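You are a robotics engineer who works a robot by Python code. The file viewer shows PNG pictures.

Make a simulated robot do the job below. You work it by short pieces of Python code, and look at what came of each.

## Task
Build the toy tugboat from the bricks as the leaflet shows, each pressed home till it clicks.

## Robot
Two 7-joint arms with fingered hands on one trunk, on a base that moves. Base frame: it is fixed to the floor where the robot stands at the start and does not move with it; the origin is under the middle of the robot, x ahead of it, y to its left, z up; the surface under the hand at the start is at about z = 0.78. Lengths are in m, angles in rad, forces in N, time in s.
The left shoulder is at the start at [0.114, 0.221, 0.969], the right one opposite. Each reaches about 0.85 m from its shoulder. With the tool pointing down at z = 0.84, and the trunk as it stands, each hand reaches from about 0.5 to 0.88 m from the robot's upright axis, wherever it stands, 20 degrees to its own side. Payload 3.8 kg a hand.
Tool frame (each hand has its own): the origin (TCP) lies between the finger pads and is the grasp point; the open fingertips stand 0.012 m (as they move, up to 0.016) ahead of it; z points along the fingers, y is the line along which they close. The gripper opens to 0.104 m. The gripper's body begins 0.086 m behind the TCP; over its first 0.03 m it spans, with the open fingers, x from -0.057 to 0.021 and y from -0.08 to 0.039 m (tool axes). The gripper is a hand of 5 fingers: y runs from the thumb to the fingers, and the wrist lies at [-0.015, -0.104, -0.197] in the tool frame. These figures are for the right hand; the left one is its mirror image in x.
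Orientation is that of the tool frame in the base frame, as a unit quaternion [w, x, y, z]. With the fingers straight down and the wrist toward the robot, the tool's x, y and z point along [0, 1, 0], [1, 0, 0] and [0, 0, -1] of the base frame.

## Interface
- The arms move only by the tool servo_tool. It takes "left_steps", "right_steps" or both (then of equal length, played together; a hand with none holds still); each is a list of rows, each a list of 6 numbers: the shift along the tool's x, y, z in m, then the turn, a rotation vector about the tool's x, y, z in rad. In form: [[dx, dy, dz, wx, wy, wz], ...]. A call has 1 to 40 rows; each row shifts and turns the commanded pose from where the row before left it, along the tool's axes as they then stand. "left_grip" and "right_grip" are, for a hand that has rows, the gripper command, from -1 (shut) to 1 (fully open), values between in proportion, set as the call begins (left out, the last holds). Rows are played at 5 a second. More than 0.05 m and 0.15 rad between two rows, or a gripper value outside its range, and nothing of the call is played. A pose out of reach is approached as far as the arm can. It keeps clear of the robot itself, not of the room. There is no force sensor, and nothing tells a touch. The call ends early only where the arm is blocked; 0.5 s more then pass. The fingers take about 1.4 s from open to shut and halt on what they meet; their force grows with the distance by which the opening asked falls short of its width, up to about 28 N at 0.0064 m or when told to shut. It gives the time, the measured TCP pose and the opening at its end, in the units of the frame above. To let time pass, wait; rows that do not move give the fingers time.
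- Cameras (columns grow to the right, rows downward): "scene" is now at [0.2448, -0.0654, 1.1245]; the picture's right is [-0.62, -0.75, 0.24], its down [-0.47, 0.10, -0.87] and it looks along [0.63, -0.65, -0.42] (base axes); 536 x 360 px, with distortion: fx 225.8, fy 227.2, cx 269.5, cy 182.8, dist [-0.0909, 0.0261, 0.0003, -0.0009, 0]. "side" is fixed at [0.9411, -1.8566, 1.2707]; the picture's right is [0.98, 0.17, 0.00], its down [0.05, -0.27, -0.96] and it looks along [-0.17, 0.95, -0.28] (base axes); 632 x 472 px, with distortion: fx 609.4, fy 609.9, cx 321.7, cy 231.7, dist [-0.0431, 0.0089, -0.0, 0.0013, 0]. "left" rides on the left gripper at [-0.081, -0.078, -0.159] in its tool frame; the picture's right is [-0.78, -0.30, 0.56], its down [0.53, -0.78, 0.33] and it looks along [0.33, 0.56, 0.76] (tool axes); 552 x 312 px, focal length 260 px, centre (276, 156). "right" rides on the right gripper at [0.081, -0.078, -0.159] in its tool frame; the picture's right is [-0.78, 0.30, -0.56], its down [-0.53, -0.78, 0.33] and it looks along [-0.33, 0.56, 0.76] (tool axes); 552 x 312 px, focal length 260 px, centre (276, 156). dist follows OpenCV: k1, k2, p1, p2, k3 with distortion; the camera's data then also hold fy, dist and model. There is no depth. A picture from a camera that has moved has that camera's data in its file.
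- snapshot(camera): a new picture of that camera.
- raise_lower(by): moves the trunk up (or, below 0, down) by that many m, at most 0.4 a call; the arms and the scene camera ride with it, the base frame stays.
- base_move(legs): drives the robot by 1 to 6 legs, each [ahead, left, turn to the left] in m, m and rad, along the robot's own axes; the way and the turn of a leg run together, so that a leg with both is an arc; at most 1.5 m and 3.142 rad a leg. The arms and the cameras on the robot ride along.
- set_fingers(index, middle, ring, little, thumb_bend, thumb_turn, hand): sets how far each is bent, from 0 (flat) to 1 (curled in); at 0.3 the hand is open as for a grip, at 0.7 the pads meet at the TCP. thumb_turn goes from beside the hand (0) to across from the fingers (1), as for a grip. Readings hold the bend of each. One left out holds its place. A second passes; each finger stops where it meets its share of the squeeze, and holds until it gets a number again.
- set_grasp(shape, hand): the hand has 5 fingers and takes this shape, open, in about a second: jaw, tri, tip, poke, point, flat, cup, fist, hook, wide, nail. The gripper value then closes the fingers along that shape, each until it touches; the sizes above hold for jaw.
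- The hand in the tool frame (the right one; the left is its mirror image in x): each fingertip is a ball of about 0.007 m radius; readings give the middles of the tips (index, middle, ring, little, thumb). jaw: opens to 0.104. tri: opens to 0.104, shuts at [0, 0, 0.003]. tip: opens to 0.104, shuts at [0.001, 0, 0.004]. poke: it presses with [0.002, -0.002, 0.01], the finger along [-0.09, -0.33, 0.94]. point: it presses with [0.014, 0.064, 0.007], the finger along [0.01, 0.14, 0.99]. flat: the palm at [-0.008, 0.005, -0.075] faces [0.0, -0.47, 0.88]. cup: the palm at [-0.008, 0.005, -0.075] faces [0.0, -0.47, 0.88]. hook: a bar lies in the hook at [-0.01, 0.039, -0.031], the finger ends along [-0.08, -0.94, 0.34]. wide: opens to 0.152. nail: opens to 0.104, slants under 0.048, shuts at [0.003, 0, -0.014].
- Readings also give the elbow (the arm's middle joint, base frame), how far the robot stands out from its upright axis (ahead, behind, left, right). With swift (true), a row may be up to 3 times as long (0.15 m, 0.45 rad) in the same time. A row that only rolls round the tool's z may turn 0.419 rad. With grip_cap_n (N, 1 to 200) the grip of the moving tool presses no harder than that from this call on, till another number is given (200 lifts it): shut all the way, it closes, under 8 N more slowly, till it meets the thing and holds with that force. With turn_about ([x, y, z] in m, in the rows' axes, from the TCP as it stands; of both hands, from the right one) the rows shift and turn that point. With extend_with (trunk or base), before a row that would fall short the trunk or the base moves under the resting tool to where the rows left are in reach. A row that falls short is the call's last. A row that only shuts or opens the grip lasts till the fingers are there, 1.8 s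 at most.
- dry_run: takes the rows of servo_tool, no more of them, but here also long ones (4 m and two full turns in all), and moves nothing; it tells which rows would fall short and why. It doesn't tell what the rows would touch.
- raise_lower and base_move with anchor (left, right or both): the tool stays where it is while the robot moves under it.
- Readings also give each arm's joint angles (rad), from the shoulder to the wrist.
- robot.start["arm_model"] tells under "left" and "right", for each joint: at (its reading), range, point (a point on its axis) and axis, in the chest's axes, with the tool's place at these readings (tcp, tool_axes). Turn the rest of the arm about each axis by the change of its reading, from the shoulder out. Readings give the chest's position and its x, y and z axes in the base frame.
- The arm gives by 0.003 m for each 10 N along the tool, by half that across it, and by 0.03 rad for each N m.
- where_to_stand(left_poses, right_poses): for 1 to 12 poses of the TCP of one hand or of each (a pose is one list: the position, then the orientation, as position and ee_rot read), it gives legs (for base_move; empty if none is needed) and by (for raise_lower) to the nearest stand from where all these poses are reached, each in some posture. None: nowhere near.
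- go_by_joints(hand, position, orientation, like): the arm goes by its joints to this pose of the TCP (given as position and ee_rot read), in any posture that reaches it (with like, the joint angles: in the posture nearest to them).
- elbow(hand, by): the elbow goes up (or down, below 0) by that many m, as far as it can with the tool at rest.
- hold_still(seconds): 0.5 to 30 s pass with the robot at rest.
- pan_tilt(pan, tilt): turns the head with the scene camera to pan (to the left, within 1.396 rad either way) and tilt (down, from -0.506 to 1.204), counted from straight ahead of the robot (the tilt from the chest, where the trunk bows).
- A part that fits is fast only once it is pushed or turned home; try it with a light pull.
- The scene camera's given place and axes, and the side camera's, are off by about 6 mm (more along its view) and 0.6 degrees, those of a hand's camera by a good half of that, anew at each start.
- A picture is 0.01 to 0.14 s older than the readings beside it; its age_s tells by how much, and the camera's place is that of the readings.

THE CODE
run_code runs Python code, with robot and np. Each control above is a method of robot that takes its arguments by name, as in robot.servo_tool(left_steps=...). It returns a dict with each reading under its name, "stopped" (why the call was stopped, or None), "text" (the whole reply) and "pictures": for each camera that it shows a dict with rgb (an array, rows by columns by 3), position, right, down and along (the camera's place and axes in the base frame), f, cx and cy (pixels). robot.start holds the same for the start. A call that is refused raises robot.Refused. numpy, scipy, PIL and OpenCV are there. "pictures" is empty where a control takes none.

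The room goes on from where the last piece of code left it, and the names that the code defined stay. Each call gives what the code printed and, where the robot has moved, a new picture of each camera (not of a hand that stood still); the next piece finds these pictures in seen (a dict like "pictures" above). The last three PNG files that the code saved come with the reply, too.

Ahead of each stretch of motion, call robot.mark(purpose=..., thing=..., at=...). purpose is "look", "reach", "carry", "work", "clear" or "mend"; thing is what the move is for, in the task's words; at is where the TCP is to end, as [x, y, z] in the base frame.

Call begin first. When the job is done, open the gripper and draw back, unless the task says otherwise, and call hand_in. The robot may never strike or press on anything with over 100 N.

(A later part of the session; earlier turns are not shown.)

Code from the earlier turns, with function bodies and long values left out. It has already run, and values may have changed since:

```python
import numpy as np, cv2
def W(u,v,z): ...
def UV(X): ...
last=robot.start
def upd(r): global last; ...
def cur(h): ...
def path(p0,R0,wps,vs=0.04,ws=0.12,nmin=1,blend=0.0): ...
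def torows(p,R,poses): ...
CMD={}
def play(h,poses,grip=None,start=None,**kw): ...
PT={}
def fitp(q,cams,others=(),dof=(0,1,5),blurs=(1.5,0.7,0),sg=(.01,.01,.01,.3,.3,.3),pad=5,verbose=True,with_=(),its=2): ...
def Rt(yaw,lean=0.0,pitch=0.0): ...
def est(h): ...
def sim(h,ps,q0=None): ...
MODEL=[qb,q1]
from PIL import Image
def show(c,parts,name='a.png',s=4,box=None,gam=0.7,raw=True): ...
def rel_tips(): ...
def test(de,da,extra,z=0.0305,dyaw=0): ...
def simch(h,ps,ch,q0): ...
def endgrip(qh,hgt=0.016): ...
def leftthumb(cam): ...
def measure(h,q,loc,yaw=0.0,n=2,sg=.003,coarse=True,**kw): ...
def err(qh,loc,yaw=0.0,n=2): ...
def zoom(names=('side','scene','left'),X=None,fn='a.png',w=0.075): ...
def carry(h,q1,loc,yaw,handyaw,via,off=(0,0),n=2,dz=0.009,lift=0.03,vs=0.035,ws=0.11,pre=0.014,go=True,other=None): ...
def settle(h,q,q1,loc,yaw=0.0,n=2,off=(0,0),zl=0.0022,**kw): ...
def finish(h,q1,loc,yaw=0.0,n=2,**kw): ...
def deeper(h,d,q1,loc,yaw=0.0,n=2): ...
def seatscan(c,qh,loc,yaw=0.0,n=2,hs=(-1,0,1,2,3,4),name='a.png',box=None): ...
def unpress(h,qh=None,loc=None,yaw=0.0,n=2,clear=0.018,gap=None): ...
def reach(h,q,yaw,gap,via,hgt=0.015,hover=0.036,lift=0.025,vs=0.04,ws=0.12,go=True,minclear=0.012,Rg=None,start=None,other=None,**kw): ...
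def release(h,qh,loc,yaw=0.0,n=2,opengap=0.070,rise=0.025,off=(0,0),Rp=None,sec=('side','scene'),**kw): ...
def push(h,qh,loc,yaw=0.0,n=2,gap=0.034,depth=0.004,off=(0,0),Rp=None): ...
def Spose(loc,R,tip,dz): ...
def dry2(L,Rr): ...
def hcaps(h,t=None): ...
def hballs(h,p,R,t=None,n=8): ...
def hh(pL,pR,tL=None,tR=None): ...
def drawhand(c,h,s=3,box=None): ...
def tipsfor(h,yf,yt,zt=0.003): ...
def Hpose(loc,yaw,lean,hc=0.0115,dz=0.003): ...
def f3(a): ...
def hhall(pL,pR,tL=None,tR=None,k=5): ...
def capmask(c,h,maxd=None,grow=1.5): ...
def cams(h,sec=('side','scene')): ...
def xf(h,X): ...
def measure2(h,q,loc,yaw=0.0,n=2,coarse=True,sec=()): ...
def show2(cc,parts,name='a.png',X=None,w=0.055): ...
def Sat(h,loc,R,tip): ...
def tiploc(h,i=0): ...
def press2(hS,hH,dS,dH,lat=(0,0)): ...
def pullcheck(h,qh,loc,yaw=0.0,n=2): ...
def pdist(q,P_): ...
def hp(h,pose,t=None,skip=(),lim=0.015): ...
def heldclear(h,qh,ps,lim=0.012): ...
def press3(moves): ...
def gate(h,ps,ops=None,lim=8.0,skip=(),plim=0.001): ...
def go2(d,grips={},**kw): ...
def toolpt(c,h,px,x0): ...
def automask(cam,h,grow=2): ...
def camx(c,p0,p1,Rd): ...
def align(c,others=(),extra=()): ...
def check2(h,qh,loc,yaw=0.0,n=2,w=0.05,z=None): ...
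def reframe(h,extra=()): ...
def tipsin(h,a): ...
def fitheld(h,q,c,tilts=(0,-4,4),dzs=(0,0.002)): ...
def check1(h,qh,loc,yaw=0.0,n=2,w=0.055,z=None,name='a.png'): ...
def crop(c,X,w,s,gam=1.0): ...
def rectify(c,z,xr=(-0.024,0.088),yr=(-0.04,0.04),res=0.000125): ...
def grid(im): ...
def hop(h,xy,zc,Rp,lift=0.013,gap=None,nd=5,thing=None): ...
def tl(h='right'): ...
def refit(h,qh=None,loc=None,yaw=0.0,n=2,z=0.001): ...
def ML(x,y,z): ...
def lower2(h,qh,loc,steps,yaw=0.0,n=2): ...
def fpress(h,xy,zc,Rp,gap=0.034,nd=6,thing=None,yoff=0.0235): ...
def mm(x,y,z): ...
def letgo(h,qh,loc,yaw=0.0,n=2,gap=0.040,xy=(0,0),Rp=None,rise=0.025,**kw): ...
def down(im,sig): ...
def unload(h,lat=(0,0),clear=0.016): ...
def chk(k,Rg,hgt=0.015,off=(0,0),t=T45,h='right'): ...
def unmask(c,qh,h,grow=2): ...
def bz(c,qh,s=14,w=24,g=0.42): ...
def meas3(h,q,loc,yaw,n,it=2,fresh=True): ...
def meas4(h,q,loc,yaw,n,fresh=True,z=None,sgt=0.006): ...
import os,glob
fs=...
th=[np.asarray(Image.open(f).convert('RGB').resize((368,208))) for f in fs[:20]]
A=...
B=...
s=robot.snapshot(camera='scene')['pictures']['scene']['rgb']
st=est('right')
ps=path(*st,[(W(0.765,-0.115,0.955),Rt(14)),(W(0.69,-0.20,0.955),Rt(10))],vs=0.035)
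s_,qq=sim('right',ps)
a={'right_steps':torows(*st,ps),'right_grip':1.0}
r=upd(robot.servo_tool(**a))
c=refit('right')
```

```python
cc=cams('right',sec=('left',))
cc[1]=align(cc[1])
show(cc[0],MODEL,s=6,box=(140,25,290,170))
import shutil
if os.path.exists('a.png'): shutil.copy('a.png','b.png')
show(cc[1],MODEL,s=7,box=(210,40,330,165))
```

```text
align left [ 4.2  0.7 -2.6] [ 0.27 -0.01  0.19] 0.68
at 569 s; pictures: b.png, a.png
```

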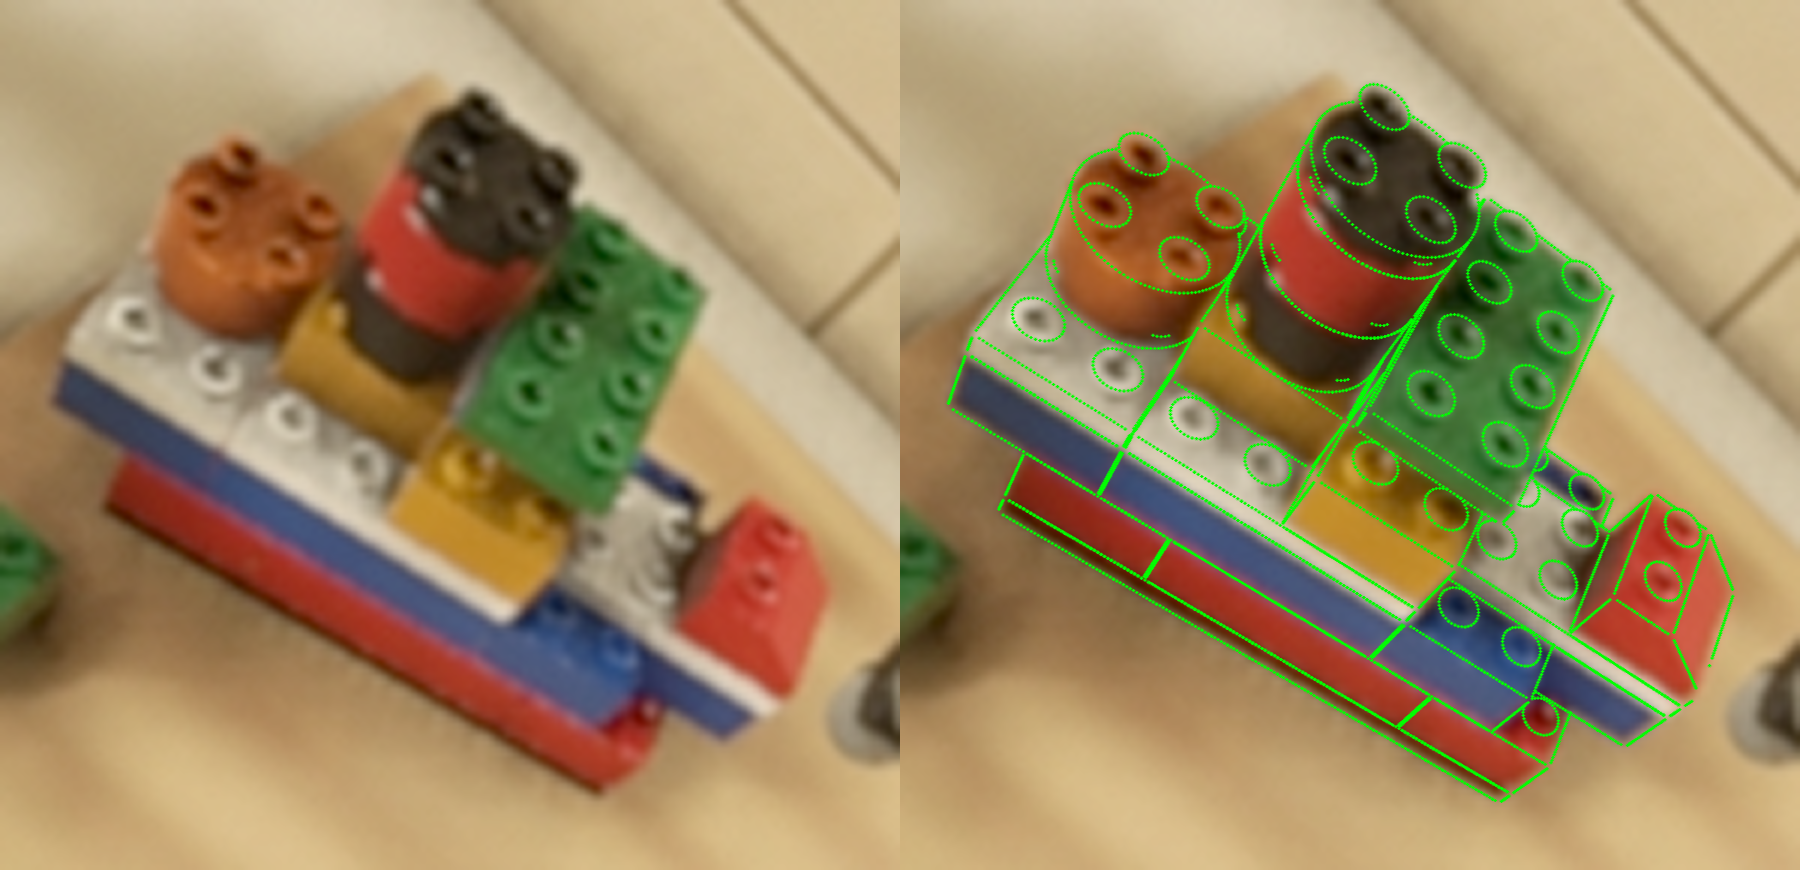

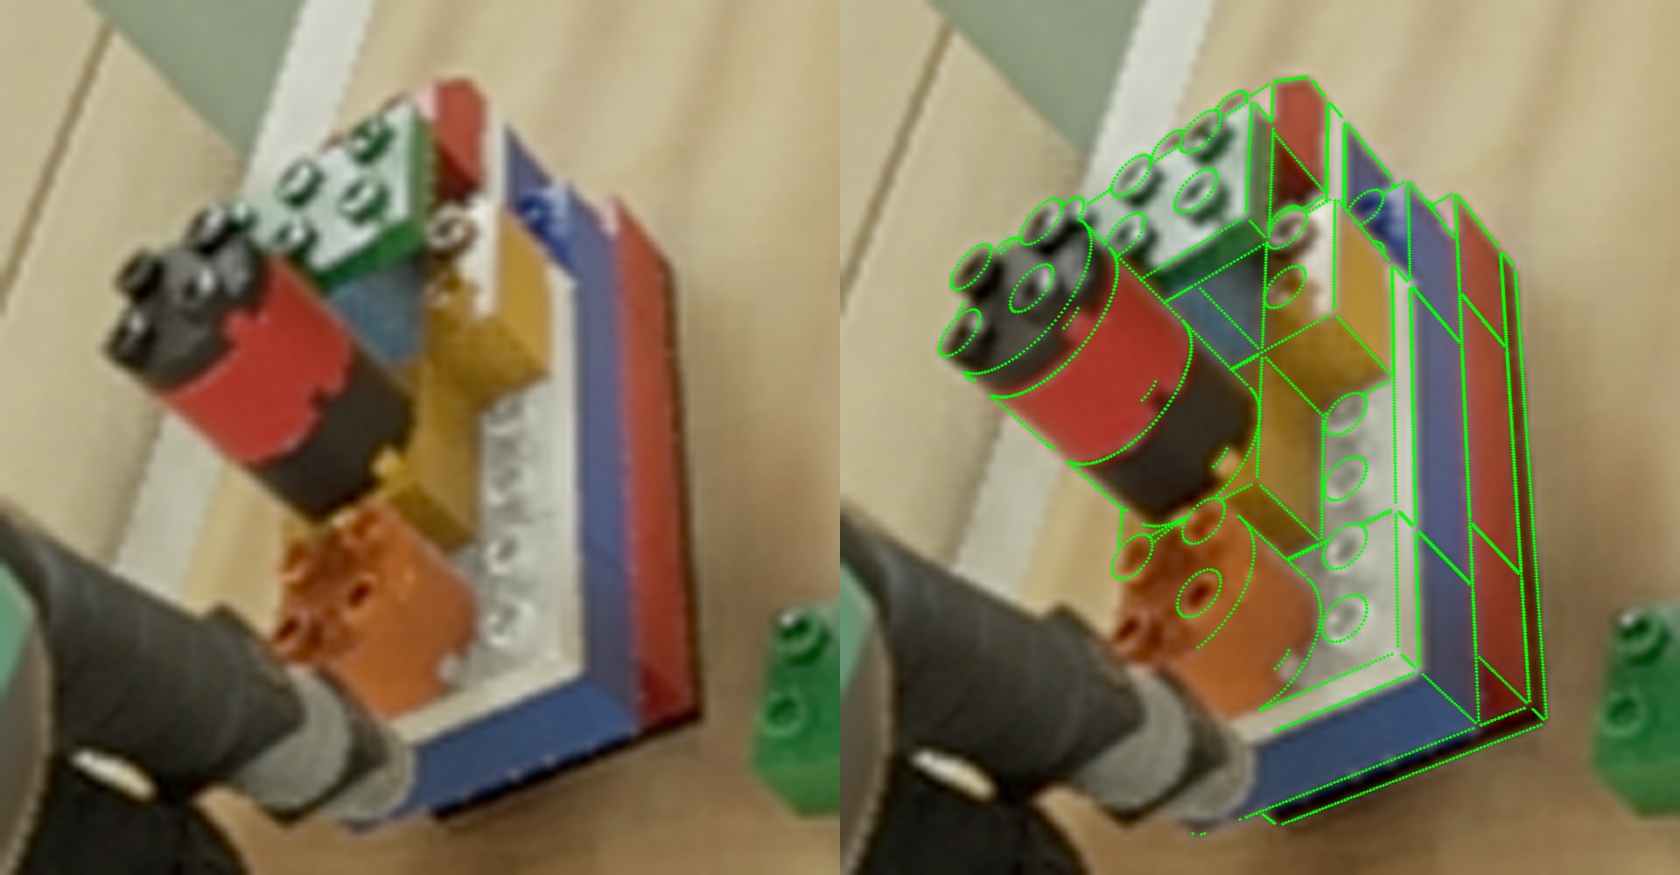

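```python
st=est('left')
ps=path(*st,[(W(0.695,0.105,0.93),st[1])],vs=0.025)
s_,qq=sim('left',ps);print(len(ps),s_[:,0].max(),s_[:,1:3].min(0))
t=robot.dry_run(left_steps=torows(*st,ps))['text'].split('\n')[0];print(t)
assert 'every row' in t and s_[:,1:3].min()>0.03
robot.mark(purpose='clear',thing='tugboat',at=[float(x) for x in ps[-1][0]])
play('left',ps,start=st)
c=refit('right')
g=PT['green2'].copy();fitp(g,c,blurs=(3,1.5,0.7,0))
```

```text
5 9.19535873133005e-05 [0.5263 0.4841]
every row is in reach
left at [0.6947 0.1038 0.9303] err mm [-0.3 -1.2  0.3] deg [-0.19 -0.01 -0.08] gap 0.0966 t 572.4
base uv [ 0.8263 -0.1139  0.7885] yaw 103.49 | moved mm [0.05 0.29 0.  ] deg [0.   0.   0.05] | sd [0.02 0.02 0.03] cost [0.65]
green2 uv [ 0.7426 -0.0516  0.787 ] yaw -0.45 | moved mm [-0.82  0.06  0.  ] deg [ 0.    0.   -0.37] | sd [0.04 0.03 0.15] cost [0.22]
at 573 s; pictures: scene, left, side
```

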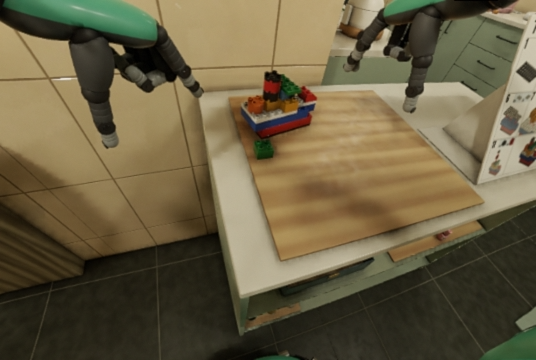

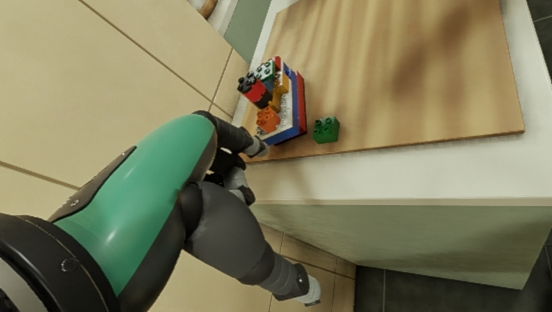

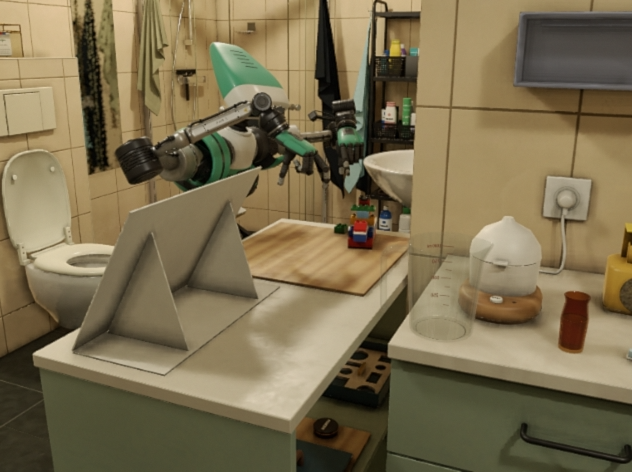

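Request:
hand_in()

```text
Handed in.
```

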